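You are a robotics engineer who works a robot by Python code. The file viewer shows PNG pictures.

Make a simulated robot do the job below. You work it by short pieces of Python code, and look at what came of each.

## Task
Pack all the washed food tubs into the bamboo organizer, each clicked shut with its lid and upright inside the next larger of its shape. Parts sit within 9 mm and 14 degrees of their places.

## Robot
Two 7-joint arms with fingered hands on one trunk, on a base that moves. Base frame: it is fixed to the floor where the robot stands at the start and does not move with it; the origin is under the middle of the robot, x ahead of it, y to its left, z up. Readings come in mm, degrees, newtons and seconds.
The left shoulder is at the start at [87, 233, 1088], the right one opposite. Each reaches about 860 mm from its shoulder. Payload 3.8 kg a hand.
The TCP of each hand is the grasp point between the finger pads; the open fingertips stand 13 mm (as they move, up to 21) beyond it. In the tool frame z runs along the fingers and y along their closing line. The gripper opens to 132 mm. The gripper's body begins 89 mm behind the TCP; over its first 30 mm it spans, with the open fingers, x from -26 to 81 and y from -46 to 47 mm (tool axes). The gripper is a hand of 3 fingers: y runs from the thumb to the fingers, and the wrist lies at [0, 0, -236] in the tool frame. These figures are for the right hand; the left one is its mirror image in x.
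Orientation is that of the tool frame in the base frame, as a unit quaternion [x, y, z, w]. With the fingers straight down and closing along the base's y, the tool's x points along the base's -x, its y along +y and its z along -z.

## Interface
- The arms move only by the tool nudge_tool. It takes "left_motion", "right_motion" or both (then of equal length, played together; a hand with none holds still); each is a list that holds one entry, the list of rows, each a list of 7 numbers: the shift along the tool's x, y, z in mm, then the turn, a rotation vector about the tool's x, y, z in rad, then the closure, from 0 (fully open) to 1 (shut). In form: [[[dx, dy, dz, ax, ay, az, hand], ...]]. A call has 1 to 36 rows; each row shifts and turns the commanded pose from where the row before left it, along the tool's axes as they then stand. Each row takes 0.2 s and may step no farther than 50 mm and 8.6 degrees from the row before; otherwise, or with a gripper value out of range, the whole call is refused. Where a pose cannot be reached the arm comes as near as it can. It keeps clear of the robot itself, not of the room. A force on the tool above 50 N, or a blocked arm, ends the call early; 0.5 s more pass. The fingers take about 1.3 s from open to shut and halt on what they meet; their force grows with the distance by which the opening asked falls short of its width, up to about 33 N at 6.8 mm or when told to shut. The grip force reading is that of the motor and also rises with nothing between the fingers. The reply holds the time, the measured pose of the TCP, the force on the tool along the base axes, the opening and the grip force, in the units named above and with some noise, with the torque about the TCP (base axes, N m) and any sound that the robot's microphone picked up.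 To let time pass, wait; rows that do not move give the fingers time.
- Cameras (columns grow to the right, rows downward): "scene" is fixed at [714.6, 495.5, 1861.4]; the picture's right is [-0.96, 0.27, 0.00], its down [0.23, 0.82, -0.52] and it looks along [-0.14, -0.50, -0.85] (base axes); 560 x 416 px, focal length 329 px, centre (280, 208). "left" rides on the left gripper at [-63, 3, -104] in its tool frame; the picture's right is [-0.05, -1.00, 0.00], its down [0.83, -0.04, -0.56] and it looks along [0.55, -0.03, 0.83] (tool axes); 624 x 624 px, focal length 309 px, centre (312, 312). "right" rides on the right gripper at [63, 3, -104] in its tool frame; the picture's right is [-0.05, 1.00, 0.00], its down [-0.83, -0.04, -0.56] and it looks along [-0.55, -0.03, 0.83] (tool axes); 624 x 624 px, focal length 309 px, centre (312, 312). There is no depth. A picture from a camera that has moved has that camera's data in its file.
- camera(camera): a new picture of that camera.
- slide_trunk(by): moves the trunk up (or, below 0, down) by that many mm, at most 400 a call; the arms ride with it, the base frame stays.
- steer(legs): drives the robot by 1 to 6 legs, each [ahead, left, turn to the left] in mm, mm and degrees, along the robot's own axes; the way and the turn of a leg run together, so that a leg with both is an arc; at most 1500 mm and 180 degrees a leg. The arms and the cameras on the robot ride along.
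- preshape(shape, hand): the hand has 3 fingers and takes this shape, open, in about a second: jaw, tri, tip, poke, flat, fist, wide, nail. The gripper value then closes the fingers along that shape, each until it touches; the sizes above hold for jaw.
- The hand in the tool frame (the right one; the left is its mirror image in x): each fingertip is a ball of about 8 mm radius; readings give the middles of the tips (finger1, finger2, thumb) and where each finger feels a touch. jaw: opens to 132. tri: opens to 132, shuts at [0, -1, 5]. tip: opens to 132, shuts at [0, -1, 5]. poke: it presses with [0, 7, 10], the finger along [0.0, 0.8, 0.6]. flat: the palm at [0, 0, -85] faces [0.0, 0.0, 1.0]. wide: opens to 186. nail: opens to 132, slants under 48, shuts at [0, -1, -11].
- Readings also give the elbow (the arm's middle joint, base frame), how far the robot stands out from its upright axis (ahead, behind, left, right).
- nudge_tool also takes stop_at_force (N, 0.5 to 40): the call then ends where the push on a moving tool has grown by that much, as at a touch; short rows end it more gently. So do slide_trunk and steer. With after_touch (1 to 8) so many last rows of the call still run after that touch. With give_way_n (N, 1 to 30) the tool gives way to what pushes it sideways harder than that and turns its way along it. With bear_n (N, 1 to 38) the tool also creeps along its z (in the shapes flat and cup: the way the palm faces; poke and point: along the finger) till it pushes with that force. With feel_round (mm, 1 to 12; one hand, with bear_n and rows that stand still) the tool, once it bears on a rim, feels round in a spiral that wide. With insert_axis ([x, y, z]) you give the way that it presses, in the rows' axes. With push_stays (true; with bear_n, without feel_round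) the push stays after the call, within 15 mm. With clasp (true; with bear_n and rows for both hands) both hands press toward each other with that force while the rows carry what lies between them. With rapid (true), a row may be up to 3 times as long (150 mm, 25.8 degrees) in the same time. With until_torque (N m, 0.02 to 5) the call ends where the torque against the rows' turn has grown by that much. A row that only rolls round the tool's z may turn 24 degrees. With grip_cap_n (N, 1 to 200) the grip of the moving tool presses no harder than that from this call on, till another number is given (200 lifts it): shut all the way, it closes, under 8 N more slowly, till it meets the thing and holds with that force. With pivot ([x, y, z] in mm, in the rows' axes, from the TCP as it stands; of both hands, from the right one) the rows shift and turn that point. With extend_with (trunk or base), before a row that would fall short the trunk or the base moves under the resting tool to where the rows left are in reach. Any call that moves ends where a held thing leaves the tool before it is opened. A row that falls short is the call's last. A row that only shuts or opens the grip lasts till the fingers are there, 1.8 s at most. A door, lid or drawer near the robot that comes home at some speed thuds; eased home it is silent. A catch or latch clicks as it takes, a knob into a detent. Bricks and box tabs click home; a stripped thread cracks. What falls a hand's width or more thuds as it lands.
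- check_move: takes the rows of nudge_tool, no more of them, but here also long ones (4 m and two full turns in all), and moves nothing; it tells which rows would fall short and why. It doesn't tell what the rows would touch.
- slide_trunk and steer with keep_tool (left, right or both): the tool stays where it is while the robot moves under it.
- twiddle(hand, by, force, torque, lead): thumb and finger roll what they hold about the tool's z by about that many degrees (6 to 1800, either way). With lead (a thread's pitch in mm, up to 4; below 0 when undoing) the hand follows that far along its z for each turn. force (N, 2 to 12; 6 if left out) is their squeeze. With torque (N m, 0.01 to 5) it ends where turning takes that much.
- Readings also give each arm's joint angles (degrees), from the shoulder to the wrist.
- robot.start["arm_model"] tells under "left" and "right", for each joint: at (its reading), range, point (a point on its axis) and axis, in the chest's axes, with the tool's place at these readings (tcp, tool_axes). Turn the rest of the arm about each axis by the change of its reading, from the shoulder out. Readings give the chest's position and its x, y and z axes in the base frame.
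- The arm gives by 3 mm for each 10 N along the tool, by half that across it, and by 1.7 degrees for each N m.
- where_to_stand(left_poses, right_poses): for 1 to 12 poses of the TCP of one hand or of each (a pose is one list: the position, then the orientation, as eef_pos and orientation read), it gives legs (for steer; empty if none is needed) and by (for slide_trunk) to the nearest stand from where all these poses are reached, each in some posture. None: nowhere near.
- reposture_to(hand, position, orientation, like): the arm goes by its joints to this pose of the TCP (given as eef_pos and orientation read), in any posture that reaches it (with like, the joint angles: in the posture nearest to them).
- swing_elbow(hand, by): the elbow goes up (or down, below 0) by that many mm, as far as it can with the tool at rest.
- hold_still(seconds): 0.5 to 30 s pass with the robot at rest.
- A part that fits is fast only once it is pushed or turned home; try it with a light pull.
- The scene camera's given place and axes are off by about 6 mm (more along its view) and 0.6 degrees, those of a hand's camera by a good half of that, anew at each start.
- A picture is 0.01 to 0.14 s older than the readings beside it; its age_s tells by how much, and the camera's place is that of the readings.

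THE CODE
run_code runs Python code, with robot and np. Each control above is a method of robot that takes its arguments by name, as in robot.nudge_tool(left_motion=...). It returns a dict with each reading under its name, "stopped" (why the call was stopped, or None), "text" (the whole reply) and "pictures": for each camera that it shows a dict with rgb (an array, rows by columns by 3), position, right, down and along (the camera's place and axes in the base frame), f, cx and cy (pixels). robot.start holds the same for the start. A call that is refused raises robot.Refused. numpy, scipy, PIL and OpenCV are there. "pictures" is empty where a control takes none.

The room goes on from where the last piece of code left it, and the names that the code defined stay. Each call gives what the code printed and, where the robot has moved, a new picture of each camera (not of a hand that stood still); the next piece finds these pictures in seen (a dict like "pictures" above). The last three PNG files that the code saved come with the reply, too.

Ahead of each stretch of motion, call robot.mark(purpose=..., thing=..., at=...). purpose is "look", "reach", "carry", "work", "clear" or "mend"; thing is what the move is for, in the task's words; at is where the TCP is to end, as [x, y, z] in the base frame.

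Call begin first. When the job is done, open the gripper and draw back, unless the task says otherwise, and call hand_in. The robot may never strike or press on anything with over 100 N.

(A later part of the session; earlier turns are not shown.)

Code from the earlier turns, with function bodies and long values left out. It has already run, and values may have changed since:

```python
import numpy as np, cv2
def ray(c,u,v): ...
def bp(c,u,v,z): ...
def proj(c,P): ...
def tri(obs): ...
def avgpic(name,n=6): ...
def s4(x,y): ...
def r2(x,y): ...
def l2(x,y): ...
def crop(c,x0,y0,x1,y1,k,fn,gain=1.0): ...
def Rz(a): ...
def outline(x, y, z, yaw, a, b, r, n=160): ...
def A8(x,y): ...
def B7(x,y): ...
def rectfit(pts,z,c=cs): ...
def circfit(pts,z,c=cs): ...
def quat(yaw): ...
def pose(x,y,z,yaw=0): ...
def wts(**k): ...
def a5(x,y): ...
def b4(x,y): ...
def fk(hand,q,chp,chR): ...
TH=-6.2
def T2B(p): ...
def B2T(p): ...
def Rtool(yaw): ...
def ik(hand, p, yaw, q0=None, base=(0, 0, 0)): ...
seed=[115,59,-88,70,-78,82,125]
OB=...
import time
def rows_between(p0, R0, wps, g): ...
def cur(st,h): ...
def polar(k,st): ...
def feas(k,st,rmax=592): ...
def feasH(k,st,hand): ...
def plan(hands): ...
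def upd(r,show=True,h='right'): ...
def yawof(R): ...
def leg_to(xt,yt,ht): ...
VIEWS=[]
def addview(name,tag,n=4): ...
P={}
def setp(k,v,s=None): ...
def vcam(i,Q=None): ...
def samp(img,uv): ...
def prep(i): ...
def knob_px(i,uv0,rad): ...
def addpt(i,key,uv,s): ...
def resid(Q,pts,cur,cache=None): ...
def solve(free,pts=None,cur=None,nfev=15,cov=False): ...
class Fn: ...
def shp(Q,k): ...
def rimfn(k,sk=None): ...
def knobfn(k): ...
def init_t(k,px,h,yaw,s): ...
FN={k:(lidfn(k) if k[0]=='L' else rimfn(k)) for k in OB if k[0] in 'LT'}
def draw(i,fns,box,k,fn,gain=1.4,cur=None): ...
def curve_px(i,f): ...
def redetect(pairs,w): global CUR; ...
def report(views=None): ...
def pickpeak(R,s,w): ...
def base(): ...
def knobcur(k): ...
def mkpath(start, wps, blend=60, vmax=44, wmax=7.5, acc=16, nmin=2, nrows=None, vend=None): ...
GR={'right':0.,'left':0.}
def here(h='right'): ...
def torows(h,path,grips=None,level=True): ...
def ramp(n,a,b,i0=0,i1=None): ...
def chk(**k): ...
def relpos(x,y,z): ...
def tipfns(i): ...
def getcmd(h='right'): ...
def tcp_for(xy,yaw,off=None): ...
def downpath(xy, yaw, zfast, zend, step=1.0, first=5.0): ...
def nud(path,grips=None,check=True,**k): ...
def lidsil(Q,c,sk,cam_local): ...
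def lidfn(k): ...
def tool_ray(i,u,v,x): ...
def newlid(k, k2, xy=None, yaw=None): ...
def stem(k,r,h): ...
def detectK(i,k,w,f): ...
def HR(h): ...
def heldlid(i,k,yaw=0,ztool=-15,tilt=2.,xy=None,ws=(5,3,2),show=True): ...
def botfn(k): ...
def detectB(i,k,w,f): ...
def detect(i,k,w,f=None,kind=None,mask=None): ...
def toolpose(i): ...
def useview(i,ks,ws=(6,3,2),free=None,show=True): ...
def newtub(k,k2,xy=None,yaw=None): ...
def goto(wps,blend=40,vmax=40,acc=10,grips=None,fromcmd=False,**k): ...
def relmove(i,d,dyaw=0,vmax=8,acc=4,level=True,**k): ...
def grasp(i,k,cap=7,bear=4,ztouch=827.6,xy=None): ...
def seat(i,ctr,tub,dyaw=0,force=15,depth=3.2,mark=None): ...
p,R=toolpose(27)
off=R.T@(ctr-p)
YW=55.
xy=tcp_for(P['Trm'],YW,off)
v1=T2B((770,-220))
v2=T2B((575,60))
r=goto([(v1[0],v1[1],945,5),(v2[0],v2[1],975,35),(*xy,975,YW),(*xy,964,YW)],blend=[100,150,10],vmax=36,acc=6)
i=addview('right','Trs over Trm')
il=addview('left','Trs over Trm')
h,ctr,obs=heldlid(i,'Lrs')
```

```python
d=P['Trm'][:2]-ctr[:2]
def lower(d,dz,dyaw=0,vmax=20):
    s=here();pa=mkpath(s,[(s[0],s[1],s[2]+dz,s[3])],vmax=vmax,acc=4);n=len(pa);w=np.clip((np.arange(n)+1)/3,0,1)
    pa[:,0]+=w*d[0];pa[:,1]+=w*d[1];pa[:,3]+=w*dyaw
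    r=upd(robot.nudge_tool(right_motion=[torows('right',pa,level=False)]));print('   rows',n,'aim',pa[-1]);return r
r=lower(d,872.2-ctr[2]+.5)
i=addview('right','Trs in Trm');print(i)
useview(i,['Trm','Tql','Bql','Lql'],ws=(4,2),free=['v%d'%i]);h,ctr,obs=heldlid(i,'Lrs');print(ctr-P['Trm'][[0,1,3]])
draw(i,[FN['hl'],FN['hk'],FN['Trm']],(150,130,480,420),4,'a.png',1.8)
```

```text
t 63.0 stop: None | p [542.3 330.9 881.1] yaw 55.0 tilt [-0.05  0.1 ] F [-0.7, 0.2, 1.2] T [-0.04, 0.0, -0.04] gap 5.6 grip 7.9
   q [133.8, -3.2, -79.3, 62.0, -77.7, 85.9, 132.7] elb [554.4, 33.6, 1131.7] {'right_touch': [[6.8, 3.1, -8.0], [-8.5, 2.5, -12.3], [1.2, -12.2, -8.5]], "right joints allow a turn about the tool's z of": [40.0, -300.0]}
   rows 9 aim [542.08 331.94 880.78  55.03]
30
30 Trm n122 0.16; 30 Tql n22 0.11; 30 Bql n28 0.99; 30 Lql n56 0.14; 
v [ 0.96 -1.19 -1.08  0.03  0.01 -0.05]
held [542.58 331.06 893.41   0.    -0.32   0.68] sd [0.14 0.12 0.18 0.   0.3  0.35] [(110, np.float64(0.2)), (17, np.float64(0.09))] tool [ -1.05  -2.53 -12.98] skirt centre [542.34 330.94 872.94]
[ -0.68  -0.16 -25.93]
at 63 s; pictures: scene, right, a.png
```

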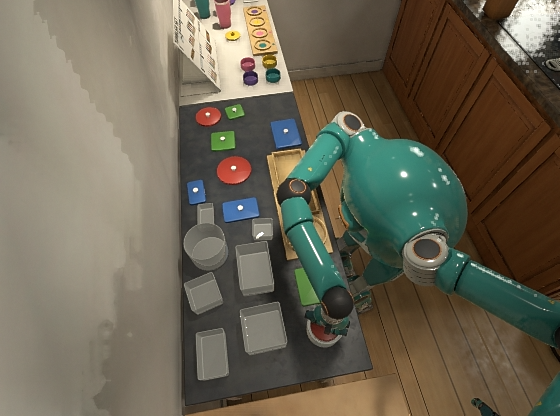

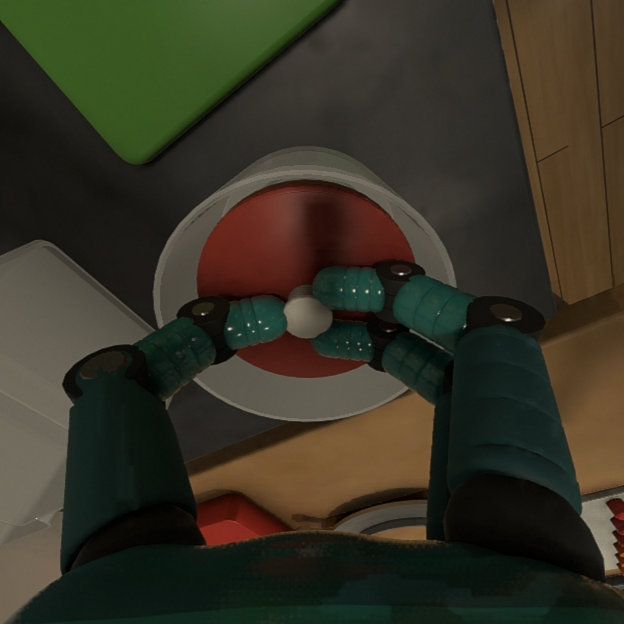

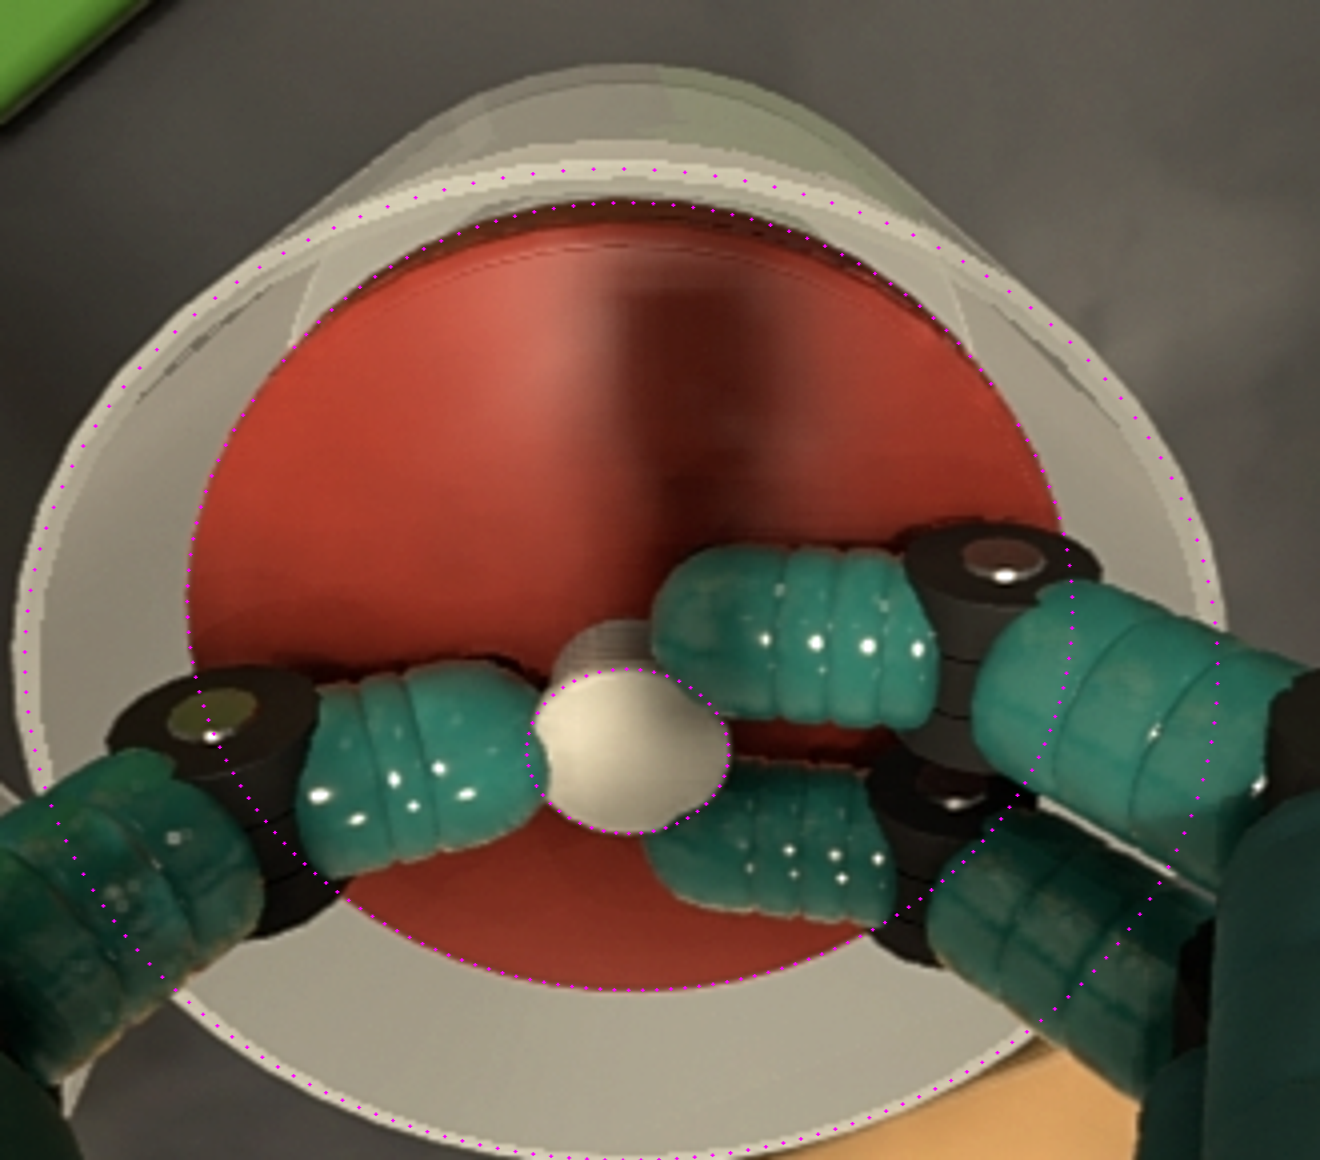

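```python
def release(thing,up=55,g=.86):
    s=here();robot.mark(purpose='clear',thing=thing,at=[float(s[0]),float(s[1]),float(s[2]+up)])
    st=np.array([2,7,13,15,12,6.]);st*=up/st.sum()
    rows=[[0,0,0,0,0,0,g]]*2+[[0,0,-float(d),0,0,0,gg] for d,gg in zip(st,[g,g,g,.82,.78,.78])]
    r=upd(robot.nudge_tool(right_motion=[rows]));GR['right']=.78;return r
r=release('second round tub')
i=addview('right','above Trm');print(i)
newtub('Trm','Trm2')
useview(i,['Trm2','Brm2','Tql','Bql','Lql'],ws=(4,2),free=['v%d'%i,'Trm2']);print(P['Trm2'],P['Trm'])
p,R=toolpose(i);h,ctr,obs=heldlid(i,'Lrs',ztool=p[2]-893,xy=P['Trm2'][:2],ws=(6,3,2));print(ctr[:2]-P['Trm2'][:2])
for k in OB:
    if k in P: OB[k]=tuple(P[k][:2])
OB['Or']=(506,19);OB['Ob']=(486,-115);OB['Oq']=(465,-250)
print({k:B2T(v)[:2].round() for k,v in OB.items()})
def iktest(st,ks,zs=(830,980)):
    b=T2B(st[:2]);out=[]
    for k in ks:
        r_,d_=polar(k,st);q,e,el=ik('right',np.array([*OB[k],zs[0] if k[0]=='L' else zs[1]]),d_+st[2]+TH+10,seed,(b[0],b[1],st[2]+TH));out.append('%s r%d d%d q4 %d q2 %d e%.0f'%(k,r_,d_,q[3],q[1],e))
    print(st,' | '.join(out))
for st in [(200,0,25),(205,0,25),(205,10,22),(200,-15,30)]: iktest(st,['Lrm','Trm','Trl','Lrl','Or'])
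for st in [(205,80,22),(205,70,25),(205,90,20)]: iktest(st,['Lqs','Tqs','Tqm','Lqm','Tql','Lbs','Tbs'],zs=(830,940))
```

```text
t 65.8 stop: None | p [541.7 331.5 935.1] yaw 55.0 tilt [-0.15  0.05] F [-0.3, 0.5, -0.4] T [0.01, -0.04, 0.01] gap 27.1 grip 0.1
   q [138.7, -2.2, -75.5, 59.4, -74.6, 90.6, 131.1] elb [545.8, 34.7, 1161.0] {"right joints allow a turn about the tool's z of": [40.0, -300.0]}
31
31 Trm2 n121 0.17; 31 Brm2 n22 0.23; 31 Tql n42 0.42; 31 Bql n32 0.25; 31 Lql n66 0.14; 
v [ 1.8  -2.17  0.36  0.06  0.02 -0.02]
[541.41 333.23   0.   899.06] [543.02 331.11   0.   898.87]
held [540.84 333.38 892.83   0.    -0.24   0.39] sd [0.13 0.14 0.33 0.   0.39 0.4 ] [(141, np.float64(0.13)), (41, np.float64(0.18))] tool [-1.26  0.01 41.81] skirt centre [540.7  333.29 872.36]
[-0.71  0.06]
{'Lrx': array([ 601., -501.]), 'Lrs': array([ 543., -599.]), 'Lrm': array([ 794., -588.]), 'Lrl': array([ 711., -266.]), 'Lqs': array([ 675., -596.]), 'Lqm': array([ 741., -431.]), 'Lql': array([494., 247.]), 'Lbs': array([ 865., -187.]), 'Lbm': array([705., -77.]), 'Lbl': array([ 472., -425.]), 'Trx': array([ 588., -411.]), 'Trs': array([ 865., -306.]), 'Trm': array([504., 388.]), 'Trl': array([828.,  76.]), 'Tqs': array([637.,  26.]), 'Tqm': array([851., 223.]), 'Tql': array([682., 363.]), 'Tbs': array([829., -61.]), 'Tbm': array([836., 405.]), 'Tbl': array([682., 174.]), 'Or': array([501.,  74.]), 'Ob': array([496., -62.]), 'Oq': array([ 489., -198.])}
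(200, 0, 25) Lrm r587 d-68 q4 51 q2 112 e0 | Trm r586 d51 q4 49 q2 3 e0 | Trl r527 d4 q4 74 q2 60 e0 | Lrl r352 d-38 q4 124 q2 121 e0 | Or r288 d37 q4 132 q2 58 e0
(205, 0, 25) Lrm r583 d-68 q4 53 q2 113 e0 | Trm r585 d52 q4 49 q2 2 e0 | Trl r523 d4 q4 76 q2 60 e0 | Lrl r347 d-38 q4 125 q2 121 e0 | Or r286 d38 q4 133 q2 57 e0
(205, 10, 22) Lrm r591 d-65 q4 50 q2 109 e0 | Trm r586 d54 q4 49 q2 0 e0 | Trl r530 d6 q4 73 q2 57 e0 | Lrl r357 d-35 q4 123 q2 117 e0 | Or r289 d39 q4 132 q2 56 e0
(200, -15, 30) Lrm r576 d-74 q4 56 q2 120 e0 | Trm r583 d48 q4 51 q2 7 e0 | Trl r514 d0 q4 79 q2 66 e0 | Lrl r337 d-44 q4 127 q2 128 e0 | Or r281 d35 q4 134 q2 60 e0
(205, 80, 22) Lqs r575 d-79 q4 55 q2 126 e0 | Tqs r305 d4 q4 132 q2 87 e0 | Tqm r591 d12 q4 52 q2 40 e0 | Lqm r494 d-62 q4 87 q2 125 e0 | Tql r571 d34 q4 60 q2 23 e0 | Lbs r506 d-30 q4 85 q2 95 e0 | Tbs r468 d-15 q4 94 q2 88 e0
(205, 70, 25) Lqs r569 d-83 q4 57 q2 132 e0 | Tqs r297 d2 q4 134 q2 89 e0 | Tqm r584 d10 q4 55 q2 44 e0 | Lqm r485 d-65 q4 89 q2 130 e0 | Tql r567 d32 q4 62 q2 26 e0 | Lbs r496 d-33 q4 88 q2 99 e0 | Tbs r458 d-18 q4 97 q2 92 e0
(205, 90, 20) Lqs r583 d-76 q4 52 q2 120 e0 | Tqs r309 d5 q4 131 q2 85 e0 | Tqm r594 d13 q4 50 q2 38 e0 | Lqm r502 d-60 q4 85 q2 122 e0 | Tql r571 d35 q4 60 q2 22 e0 | Lbs r514 d-28 q4 83 q2 92 e0 | Tbs r474 d-14 q4 92 q2 86 e0
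at 66 s; pictures: scene, right
```

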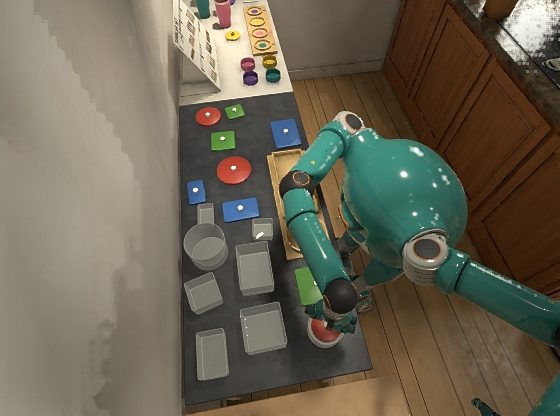

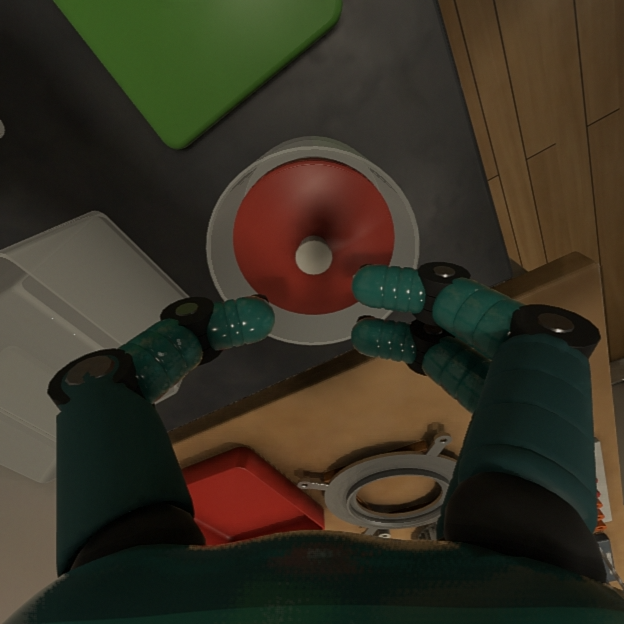

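```python
t0=time.time();sd=solve(list(P),nfev=2);print(time.time()-t0,P['cal_right'],P['v28'],P['v30'],P['v31'],P['Trm2'],P['Lrm'],P['Trl'])
YW=-20.;xy=tcp_for(P['Lrm'],YW)
robot.mark(purpose='reach',thing='lid of the third round tub',at=[*map(float,xy),827])
r=upd(robot.steer(legs=[leg_to(200,0,25)]));print(B2T(base()),base()[2]-TH,r['stands out'])
i=addview('right','stand2');print(i)
```

```text
13.716789960861206 [-0.25 -0.31 -5.14 -0.03  0.17 -0.21] [ 0.51  0.36 -0.14  0.04  0.01 -0.03] [ 0.18 -0.26 -0.75 -0.04 -0.06 -0.01] [ 0.94 -1.34  0.73  0.02 -0.01  0.02] [542.62 333.34   0.   898.98] [ 725.58 -670.47    0.  ] [831.91 -14.48   0.   921.35]
t 67.4 stop: None | p [454.6 337.5 935.3] yaw 69.1 tilt [-0.06  0.09] F [-1.3, 0.1, 0.4] T [0.0, 0.0, 0.0] gap 27.1 grip 0.0
   q [138.7, -2.3, -75.6, 59.4, -74.6, 90.5, 131.1] elb [532.3, 50.0, 1159.3] {}
[205.36  -2.44  18.8 ] 25.0 [420.0, 280.0, 664.0, 317.0]
32
at 67 s; pictures: scene, right, left
```

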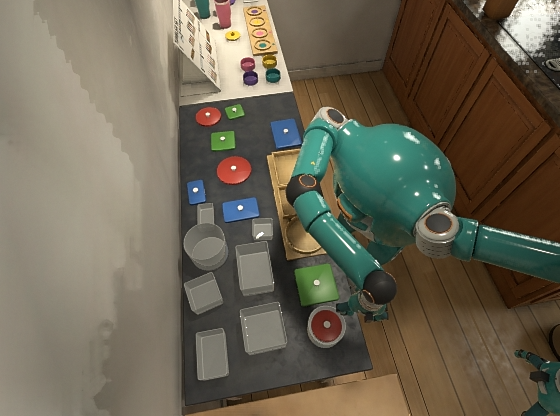

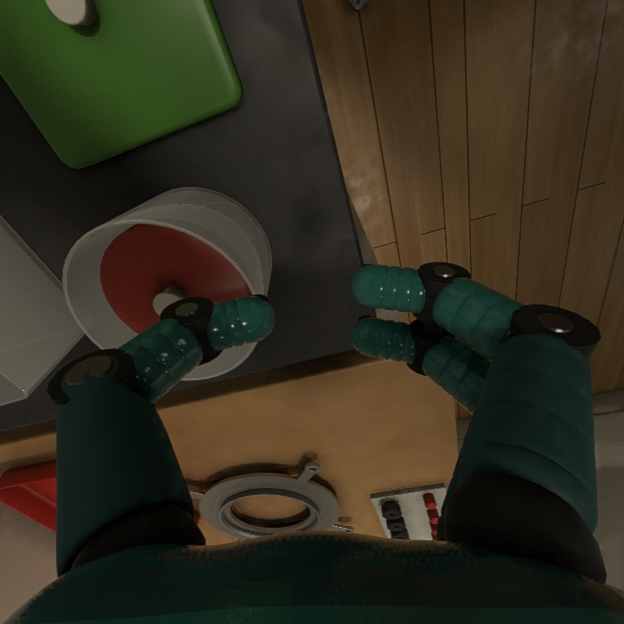

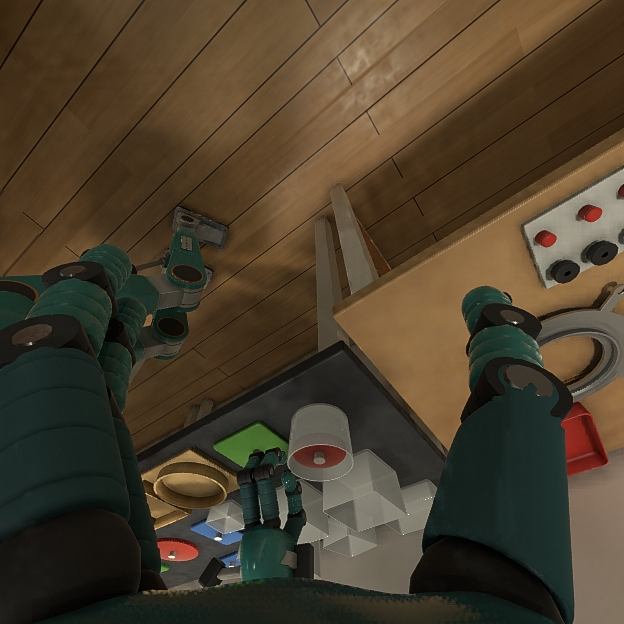

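```python
useview(32,['Trm2','Brm2','Lql','Kql','Tql'],ws=(4,2),free=['v32'])
def TB(x,y,z,yw): b=T2B((x,y));return (b[0],b[1],z,yw)
r=goto([TB(650,120,940,42),TB(775,-250,930,8),(*xy,895,YW),(*xy,848,YW)],blend=[200,200,45],vmax=46,acc=12)
i=addview('right','over Lrm');print(i)
useview(i,['Lrm','Krm','Lqs','Kqs','Lqm','Kqm'],ws=(4,2),free=['v%d'%i,'Lrm','Lqs'])
p,R=toolpose(i);print(p,R.T@(np.r_[P['Lrm'][:2],P['zk']]-p))
```

```text
32 Trm2 n119 0.14; 32 Brm2 n54 0.11; 32 Lql n48 0.18; 32 Kql n20 0.09; 32 Tql n15 0.06; 
v [ 1.2  -1.33 -0.15  0.01  0.01  0.07]
t 73.5 stop: None | p [ 727.  -672.4  847.6] yaw -19.7 tilt [-0.02 -0.11] F [-0.4, 0.1, -0.5] T [-0.01, -0.04, 0.0] gap 27.1 grip 0.0
   q [96.1, 114.7, -109.5, 53.1, -50.4, 72.5, 79.6] elb [489.3, -504.1, 1154.1] {"right joints allow a turn about the tool's z of": [90.0, -250.0]}
   rows 28 aim [ 725.13 -671.7   848.    -20.  ] tips [[12.3, 21.8, -10.3], [-12.7, 23.1, -11.2], [0.9, -23.6, -11.1]]
33
33 Lrm n118 0.25; 33 Krm n46 0.10; 33 Lqs n16 0.12; 
v [-0.19  0.06 -1.01  0.01  0.01 -0.02]
[ 727.2  -670.56  847.65] [ 1.49 -0.47  6.77]
at 73 s; pictures: scene, right
```

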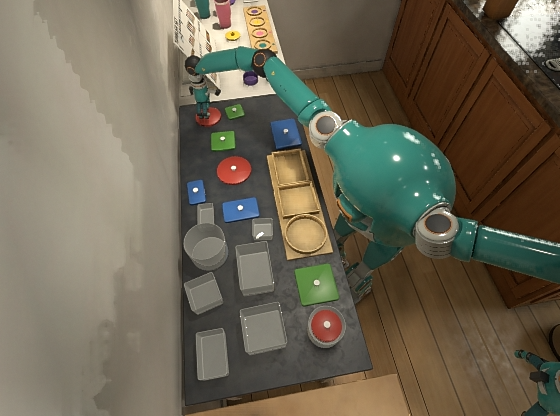

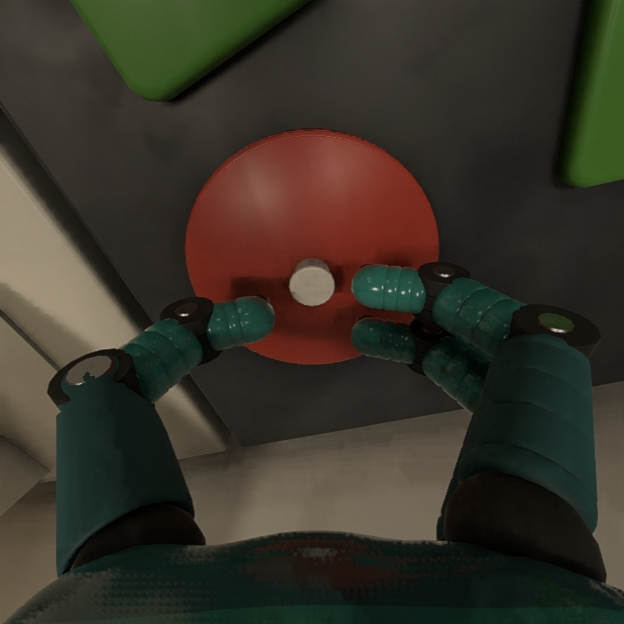

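```python
j,off,dy=grasp(33,'Lrm',cap=8);print(j,off)
crop(VIEWS[j],200,200,440,400,5,'a.png',2.)
```

```text
t 74.6 stop: None | p [ 725.6 -672.4  829.7] yaw -19.7 tilt [-0.02 -0.11] F [1.1, -0.8, 0.1] T [0.0, 0.0, 0.03] gap 27.1 grip 0.2
   q [94.3, 113.6, -111.8, 53.5, -47.2, 69.4, 78.6] elb [493.6, -506.7, 1150.3] {"right joints allow a turn about the tool's z of": [90.0, -250.0]}
t 77.4 stop: None | p [ 726.2 -672.5  826.7] yaw -19.8 tilt [ 0.11 -0.02] F [0.3, -0.2, 2.2] T [0.05, 0.02, -0.03] gap 8.8 grip 8.0
   q [93.8, 113.3, -112.3, 53.3, -46.3, 69.0, 78.3] elb [494.3, -503.9, 1150.2] {'left_mean force': [-0.2, 0.0, 0.11], 'right_mean force': [0.12, 0.05, 1.94], 'right_touch': [[10.1, 9.6, -8.1], [-6.4, 5.9, -13.5], [1.1, -9.9, -12.5]], "right joints allow a turn about the tool's z of": [90.0, -250.0]}
   tips [[11.7, 12.5, -11.1], [-12.3, 9.2, -10.9], [0.4, -15.3, -12.3]]
held [ 726.86 -670.3   840.56    0.      0.16   -0.1 ] sd [0.09 0.08 0.14 0.   0.22 0.2 ] [(123, np.float64(0.22)), (23, np.float64(0.14))] tool [  0.06   0.87 -13.47] skirt centre [ 726.9  -670.24  820.08]
34 [0.09 0.93 7.01]
at 77 s; pictures: scene, right, a.png
```

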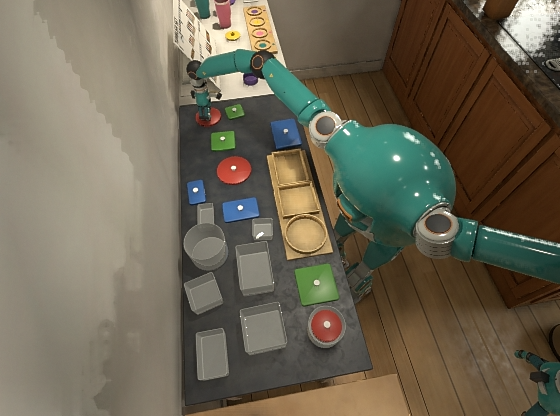

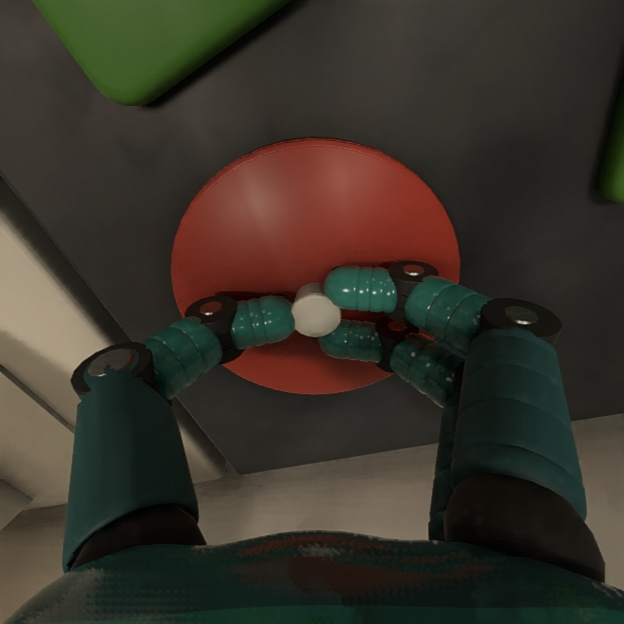

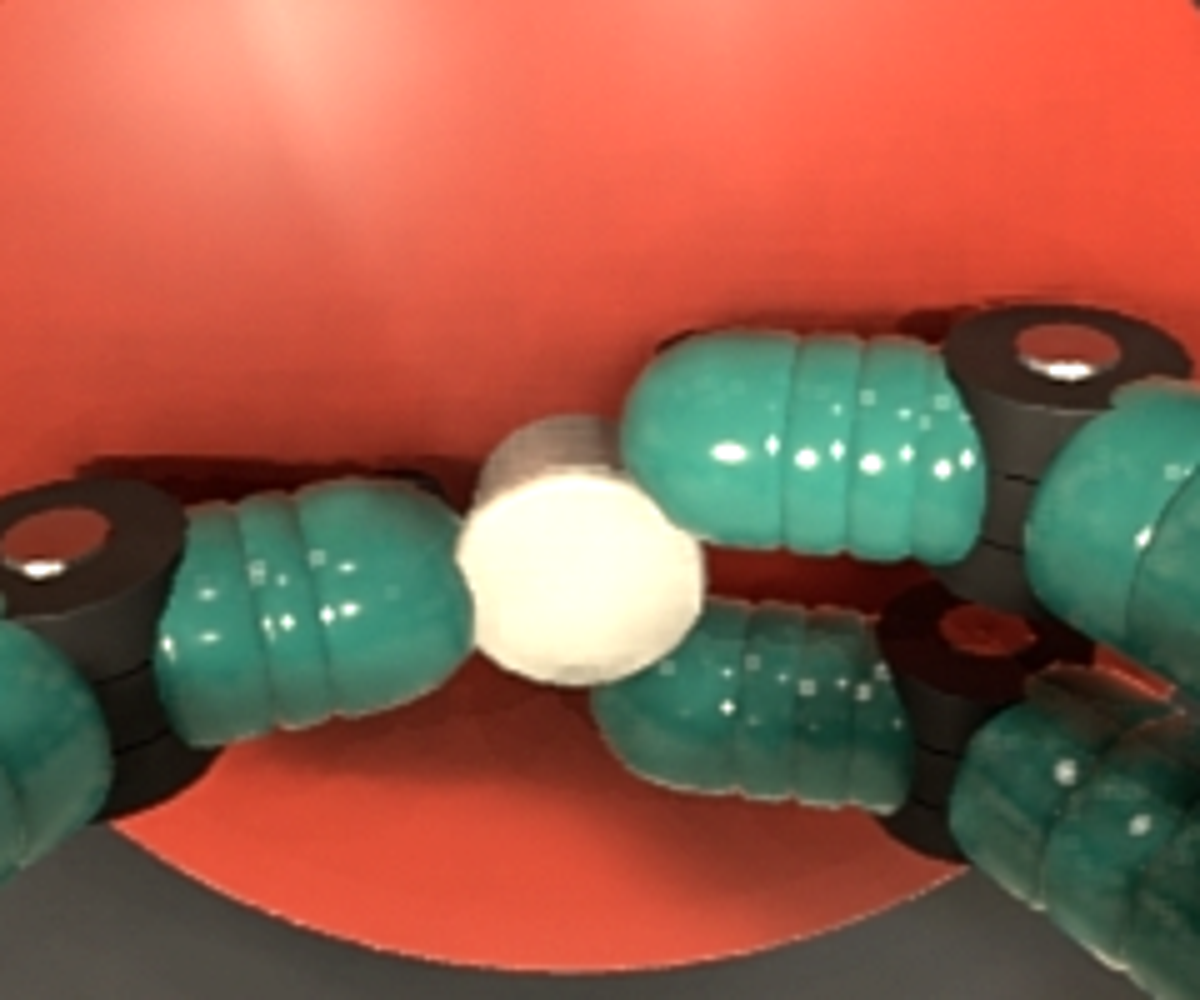

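```python
YW=55.;xy=tcp_for(P['Trm2'],YW,off)
robot.mark(purpose='carry',thing='lid of the third round tub',at=[*map(float,xy),901])
s=here();r=goto([(s[0],s[1],895,s[3]),TB(765,-230,935,10),TB(640,130,938,42),(*xy,934,YW),(*xy,917,YW)],blend=[50,180,140,14],vmax=44,acc=7,fromcmd=True)
i=addview('right','lid over Trm');print(i);il=addview('left','lid over Trm')
useview(i,['Brm2','Tql','Bql','Lql'],ws=(4,2),free=['v%d'%i]);h,ctr,obs=heldlid(i,'Lrm');print(ctr-P['Trm2'][[0,1,3]])
draw(i,[FN['hl'],FN['hk'],FN['Brm2'],FN['Tql'],FN['Bql'],FN['Lql']],(0,0,624,560),2,'a.png',1.8)
```

```text
cmd dz 1.5844516768785297
t 84.0 stop: None | p [545.  333.3 918.2] yaw 54.8 tilt [-0.16  0.31] F [0.4, 0.3, 0.8] T [-0.03, 0.0, -0.02] gap 8.2 grip 7.8
   q [132.1, 1.2, -74.4, 52.2, -80.9, 92.7, 133.6] elb [561.6, 36.1, 1135.0] {'right_touch': [[7.9, 8.1, -10.1], [-6.5, 6.1, -12.9], [0.1, -8.7, -10.8]], "right joints allow a turn about the tool's z of": [40.0, -300.0]}
   rows 31 aim [543.43 332.88 918.58  55.  ] tips [[11.7, 12.5, -11.1], [-12.3, 9.2, -10.9], [0.2, -13.7, -12.4]]
35
35 Brm2 n21 0.29; 35 Tql n28 0.12; 35 Bql n28 0.07; 35 Lql n63 0.13; 
v [ 0.75 -0.56 -0.86 -0.03 -0.02 -0.02]
held [544.17 334.3  930.9    0.     0.92  -0.14] sd [0.09 0.09 0.13 0.   0.21 0.23] [(122, np.float64(0.17)), (20, np.float64(0.2))] tool [ -0.37   1.18 -12.72] skirt centre [544.22 334.63 910.42]
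[ 1.6   1.29 11.43]
at 84 s; pictures: scene, right, a.png
```

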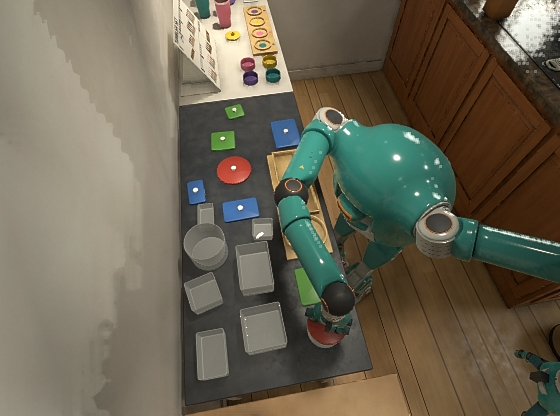

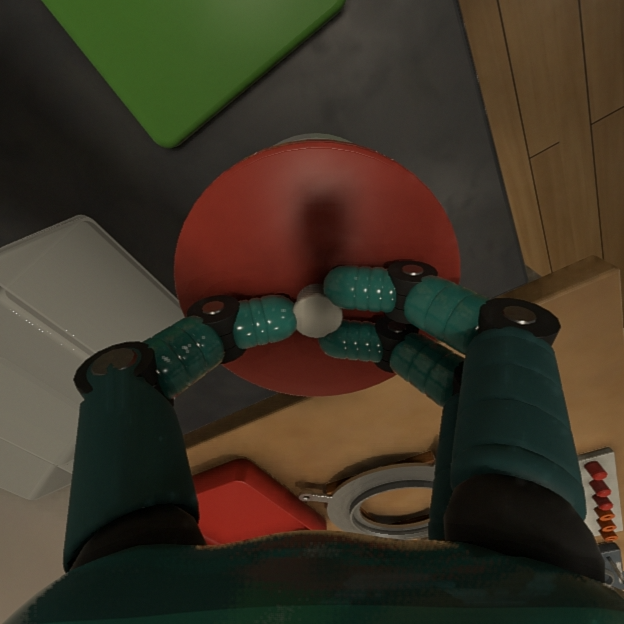

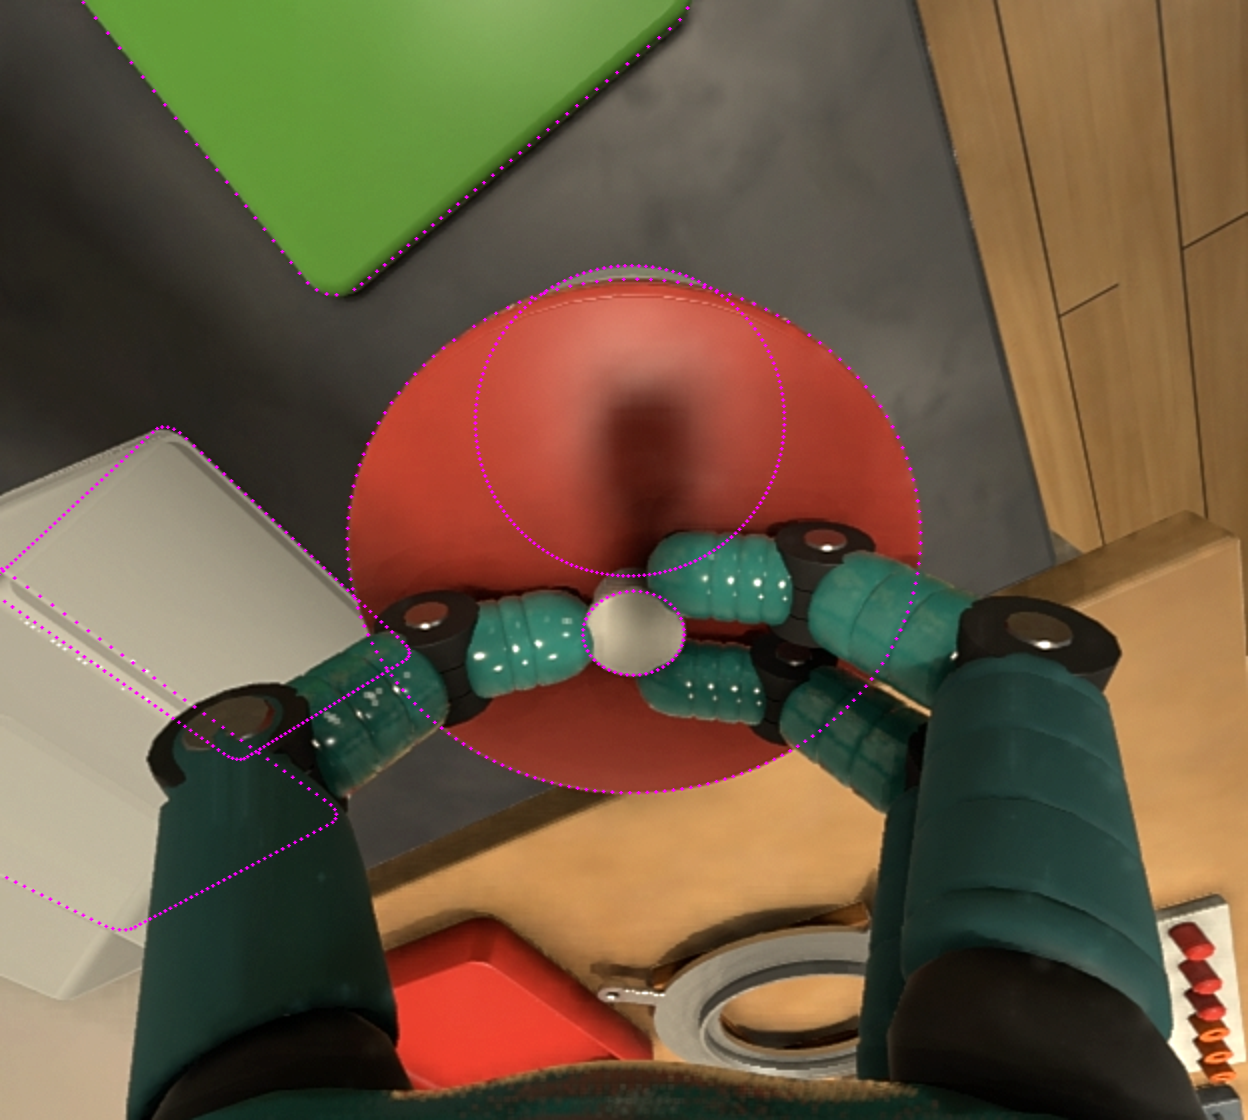

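```python
r=seat(35,ctr,'Trm2',mark='lid of the third round tub')
i=addview('right','pressed Trm');print(i)
useview(i,['Tql','Bql','Lql'],ws=(4,2),free=['v%d'%i]);h,ctr,obs=heldlid(i,'Lrm');print(ctr-P['Trm2'][[0,1,3]])
crop(VIEWS[i],200,200,440,400,5,'a.png',2.)
```

```text
t 85.0 stop: None | p [543.5 331.2 903.7] yaw 54.8 tilt [-0.16  0.31] F [-0.3, -0.5, 0.3] T [0.01, 0.02, 0.0] gap 7.9 grip 7.8
   q [130.7, 1.6, -75.2, 54.2, -81.5, 91.4, 134.7] elb [564.7, 32.5, 1130.0] {'right_touch': [[6.9, 8.1, -9.6], [-7.3, 7.4, -12.4], [-0.3, -9.8, -10.6]], "right joints allow a turn about the tool's z of": [40.0, -300.0]}
t 86.2 stop: None | p [543.3 331.1 899. ] yaw 54.8 tilt [-0.16  0.56] F [0.6, 0.6, 13.8] T [-0.06, -0.01, 0.01] gap 9.2 grip 8.2
   q [130.1, 1.4, -75.5, 54.3, -81.9, 90.8, 134.8] elb [564.9, 31.7, 1123.7] {'left_mean force': [0.08, -0.19, 0.28], 'right_mean force': [0.18, -0.1, 9.81], 'right_touch': [[9.3, 10.5, -6.8], [-9.8, 7.3, -9.0], [0.2, -12.0, -8.8]], "right joints allow a turn about the tool's z of": [40.0, -300.0], 'heard': 'snap'}
   tips [[11.3, 11.9, -12.2], [-12.7, 9.0, -11.6], [-0.7, -14.9, -13.4]]
37
37 Tql n19 0.15; 37 Bql n32 0.10; 37 Lql n62 0.11; 
v [ 0.48 -0.95  0.35 -0.    0.01 -0.03]
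held [542.4  332.72 912.43   0.    -0.28   0.06] sd [0.08 0.09 0.13 0.   0.21 0.22] [(123, np.float64(0.22)), (22, np.float64(0.19))] tool [ -0.61   1.03 -13.68] skirt centre [542.38 332.62 891.94]
[-0.24 -0.72 -7.04]
at 86 s; pictures: scene, right, a.png
```

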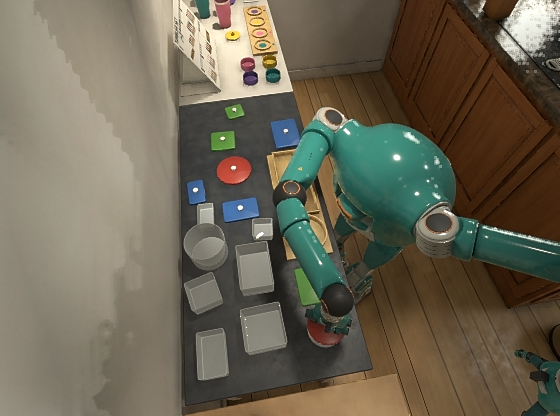

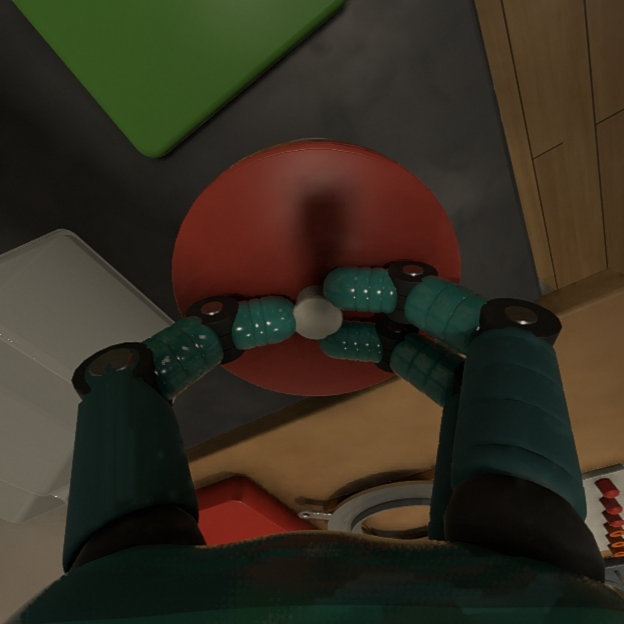

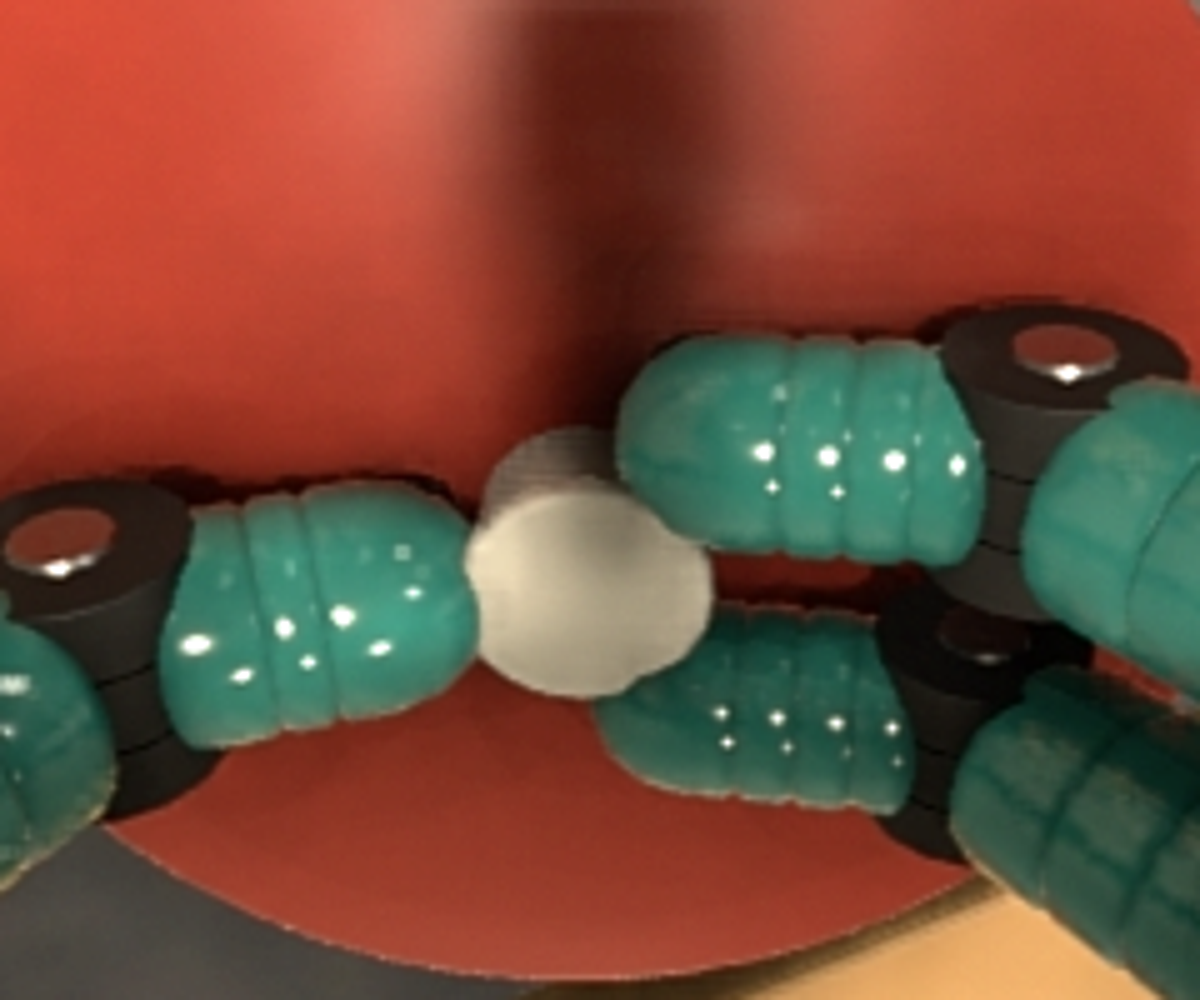

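```python
robot.mark(purpose='carry',thing='third round tub',at=[832,-14,902])
r=upd(robot.nudge_tool(right_motion=[[[0,0,-d,0,0,0,1] for d in (3,4,5,5,3)]+[[0,0,0,0,0,0,1]]*3]));print(r['right_fingertips'])
i=addview('right','lift Trm');print(i);il=addview('left','lift Trm')
useview(i,['Tql','Bql','Lql'],ws=(4,2),free=['v%d'%i]);h,ctr,obs=heldlid(i,'Lrm')
crop(VIEWS[i],200,200,440,400,5,'a.png',2.);crop(VIEWS[il],250,380,410,540,6,'b.png',1.6)
```

```text
t 87.9 stop: None | p [543.9 329.9 910.9] yaw 54.8 tilt [-0.11  0.2 ] F [0.1, -0.5, -1.6] T [0.04, 0.02, 0.01] gap 7.5 grip 8.6
   q [131.4, 1.7, -74.8, 53.8, -81.1, 92.0, 134.4] elb [563.1, 31.5, 1131.6] {'left_mean force': [0.07, -0.03, 0.27], 'right_mean force': [0.3, -0.23, -1.82], 'right_touch': [[7.0, 7.7, -10.2], [-7.3, 6.5, -11.8], [0.0, -8.5, -11.3]], "right joints allow a turn about the tool's z of": [40.0, -300.0]}
[[11.7, 12.2, -10.8], [-12.2, 9.1, -11.4], [0.3, -13.9, -12.4]]
38
38 Tql n11 0.03; 38 Bql n30 0.08; 38 Lql n63 0.11; 
v [-0.25 -0.27 -0.19  0.02 -0.01 -0.  ]
held [543.1  332.26 924.36   0.     1.02   0.2 ] sd [0.09 0.09 0.13 0.   0.21 0.23] [(121, np.float64(0.18)), (21, np.float64(0.23))] tool [ -0.77   1.66 -12.79] skirt centre [543.03 332.62 903.88]
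at 88 s; pictures: scene, right, a.png, b.png
```

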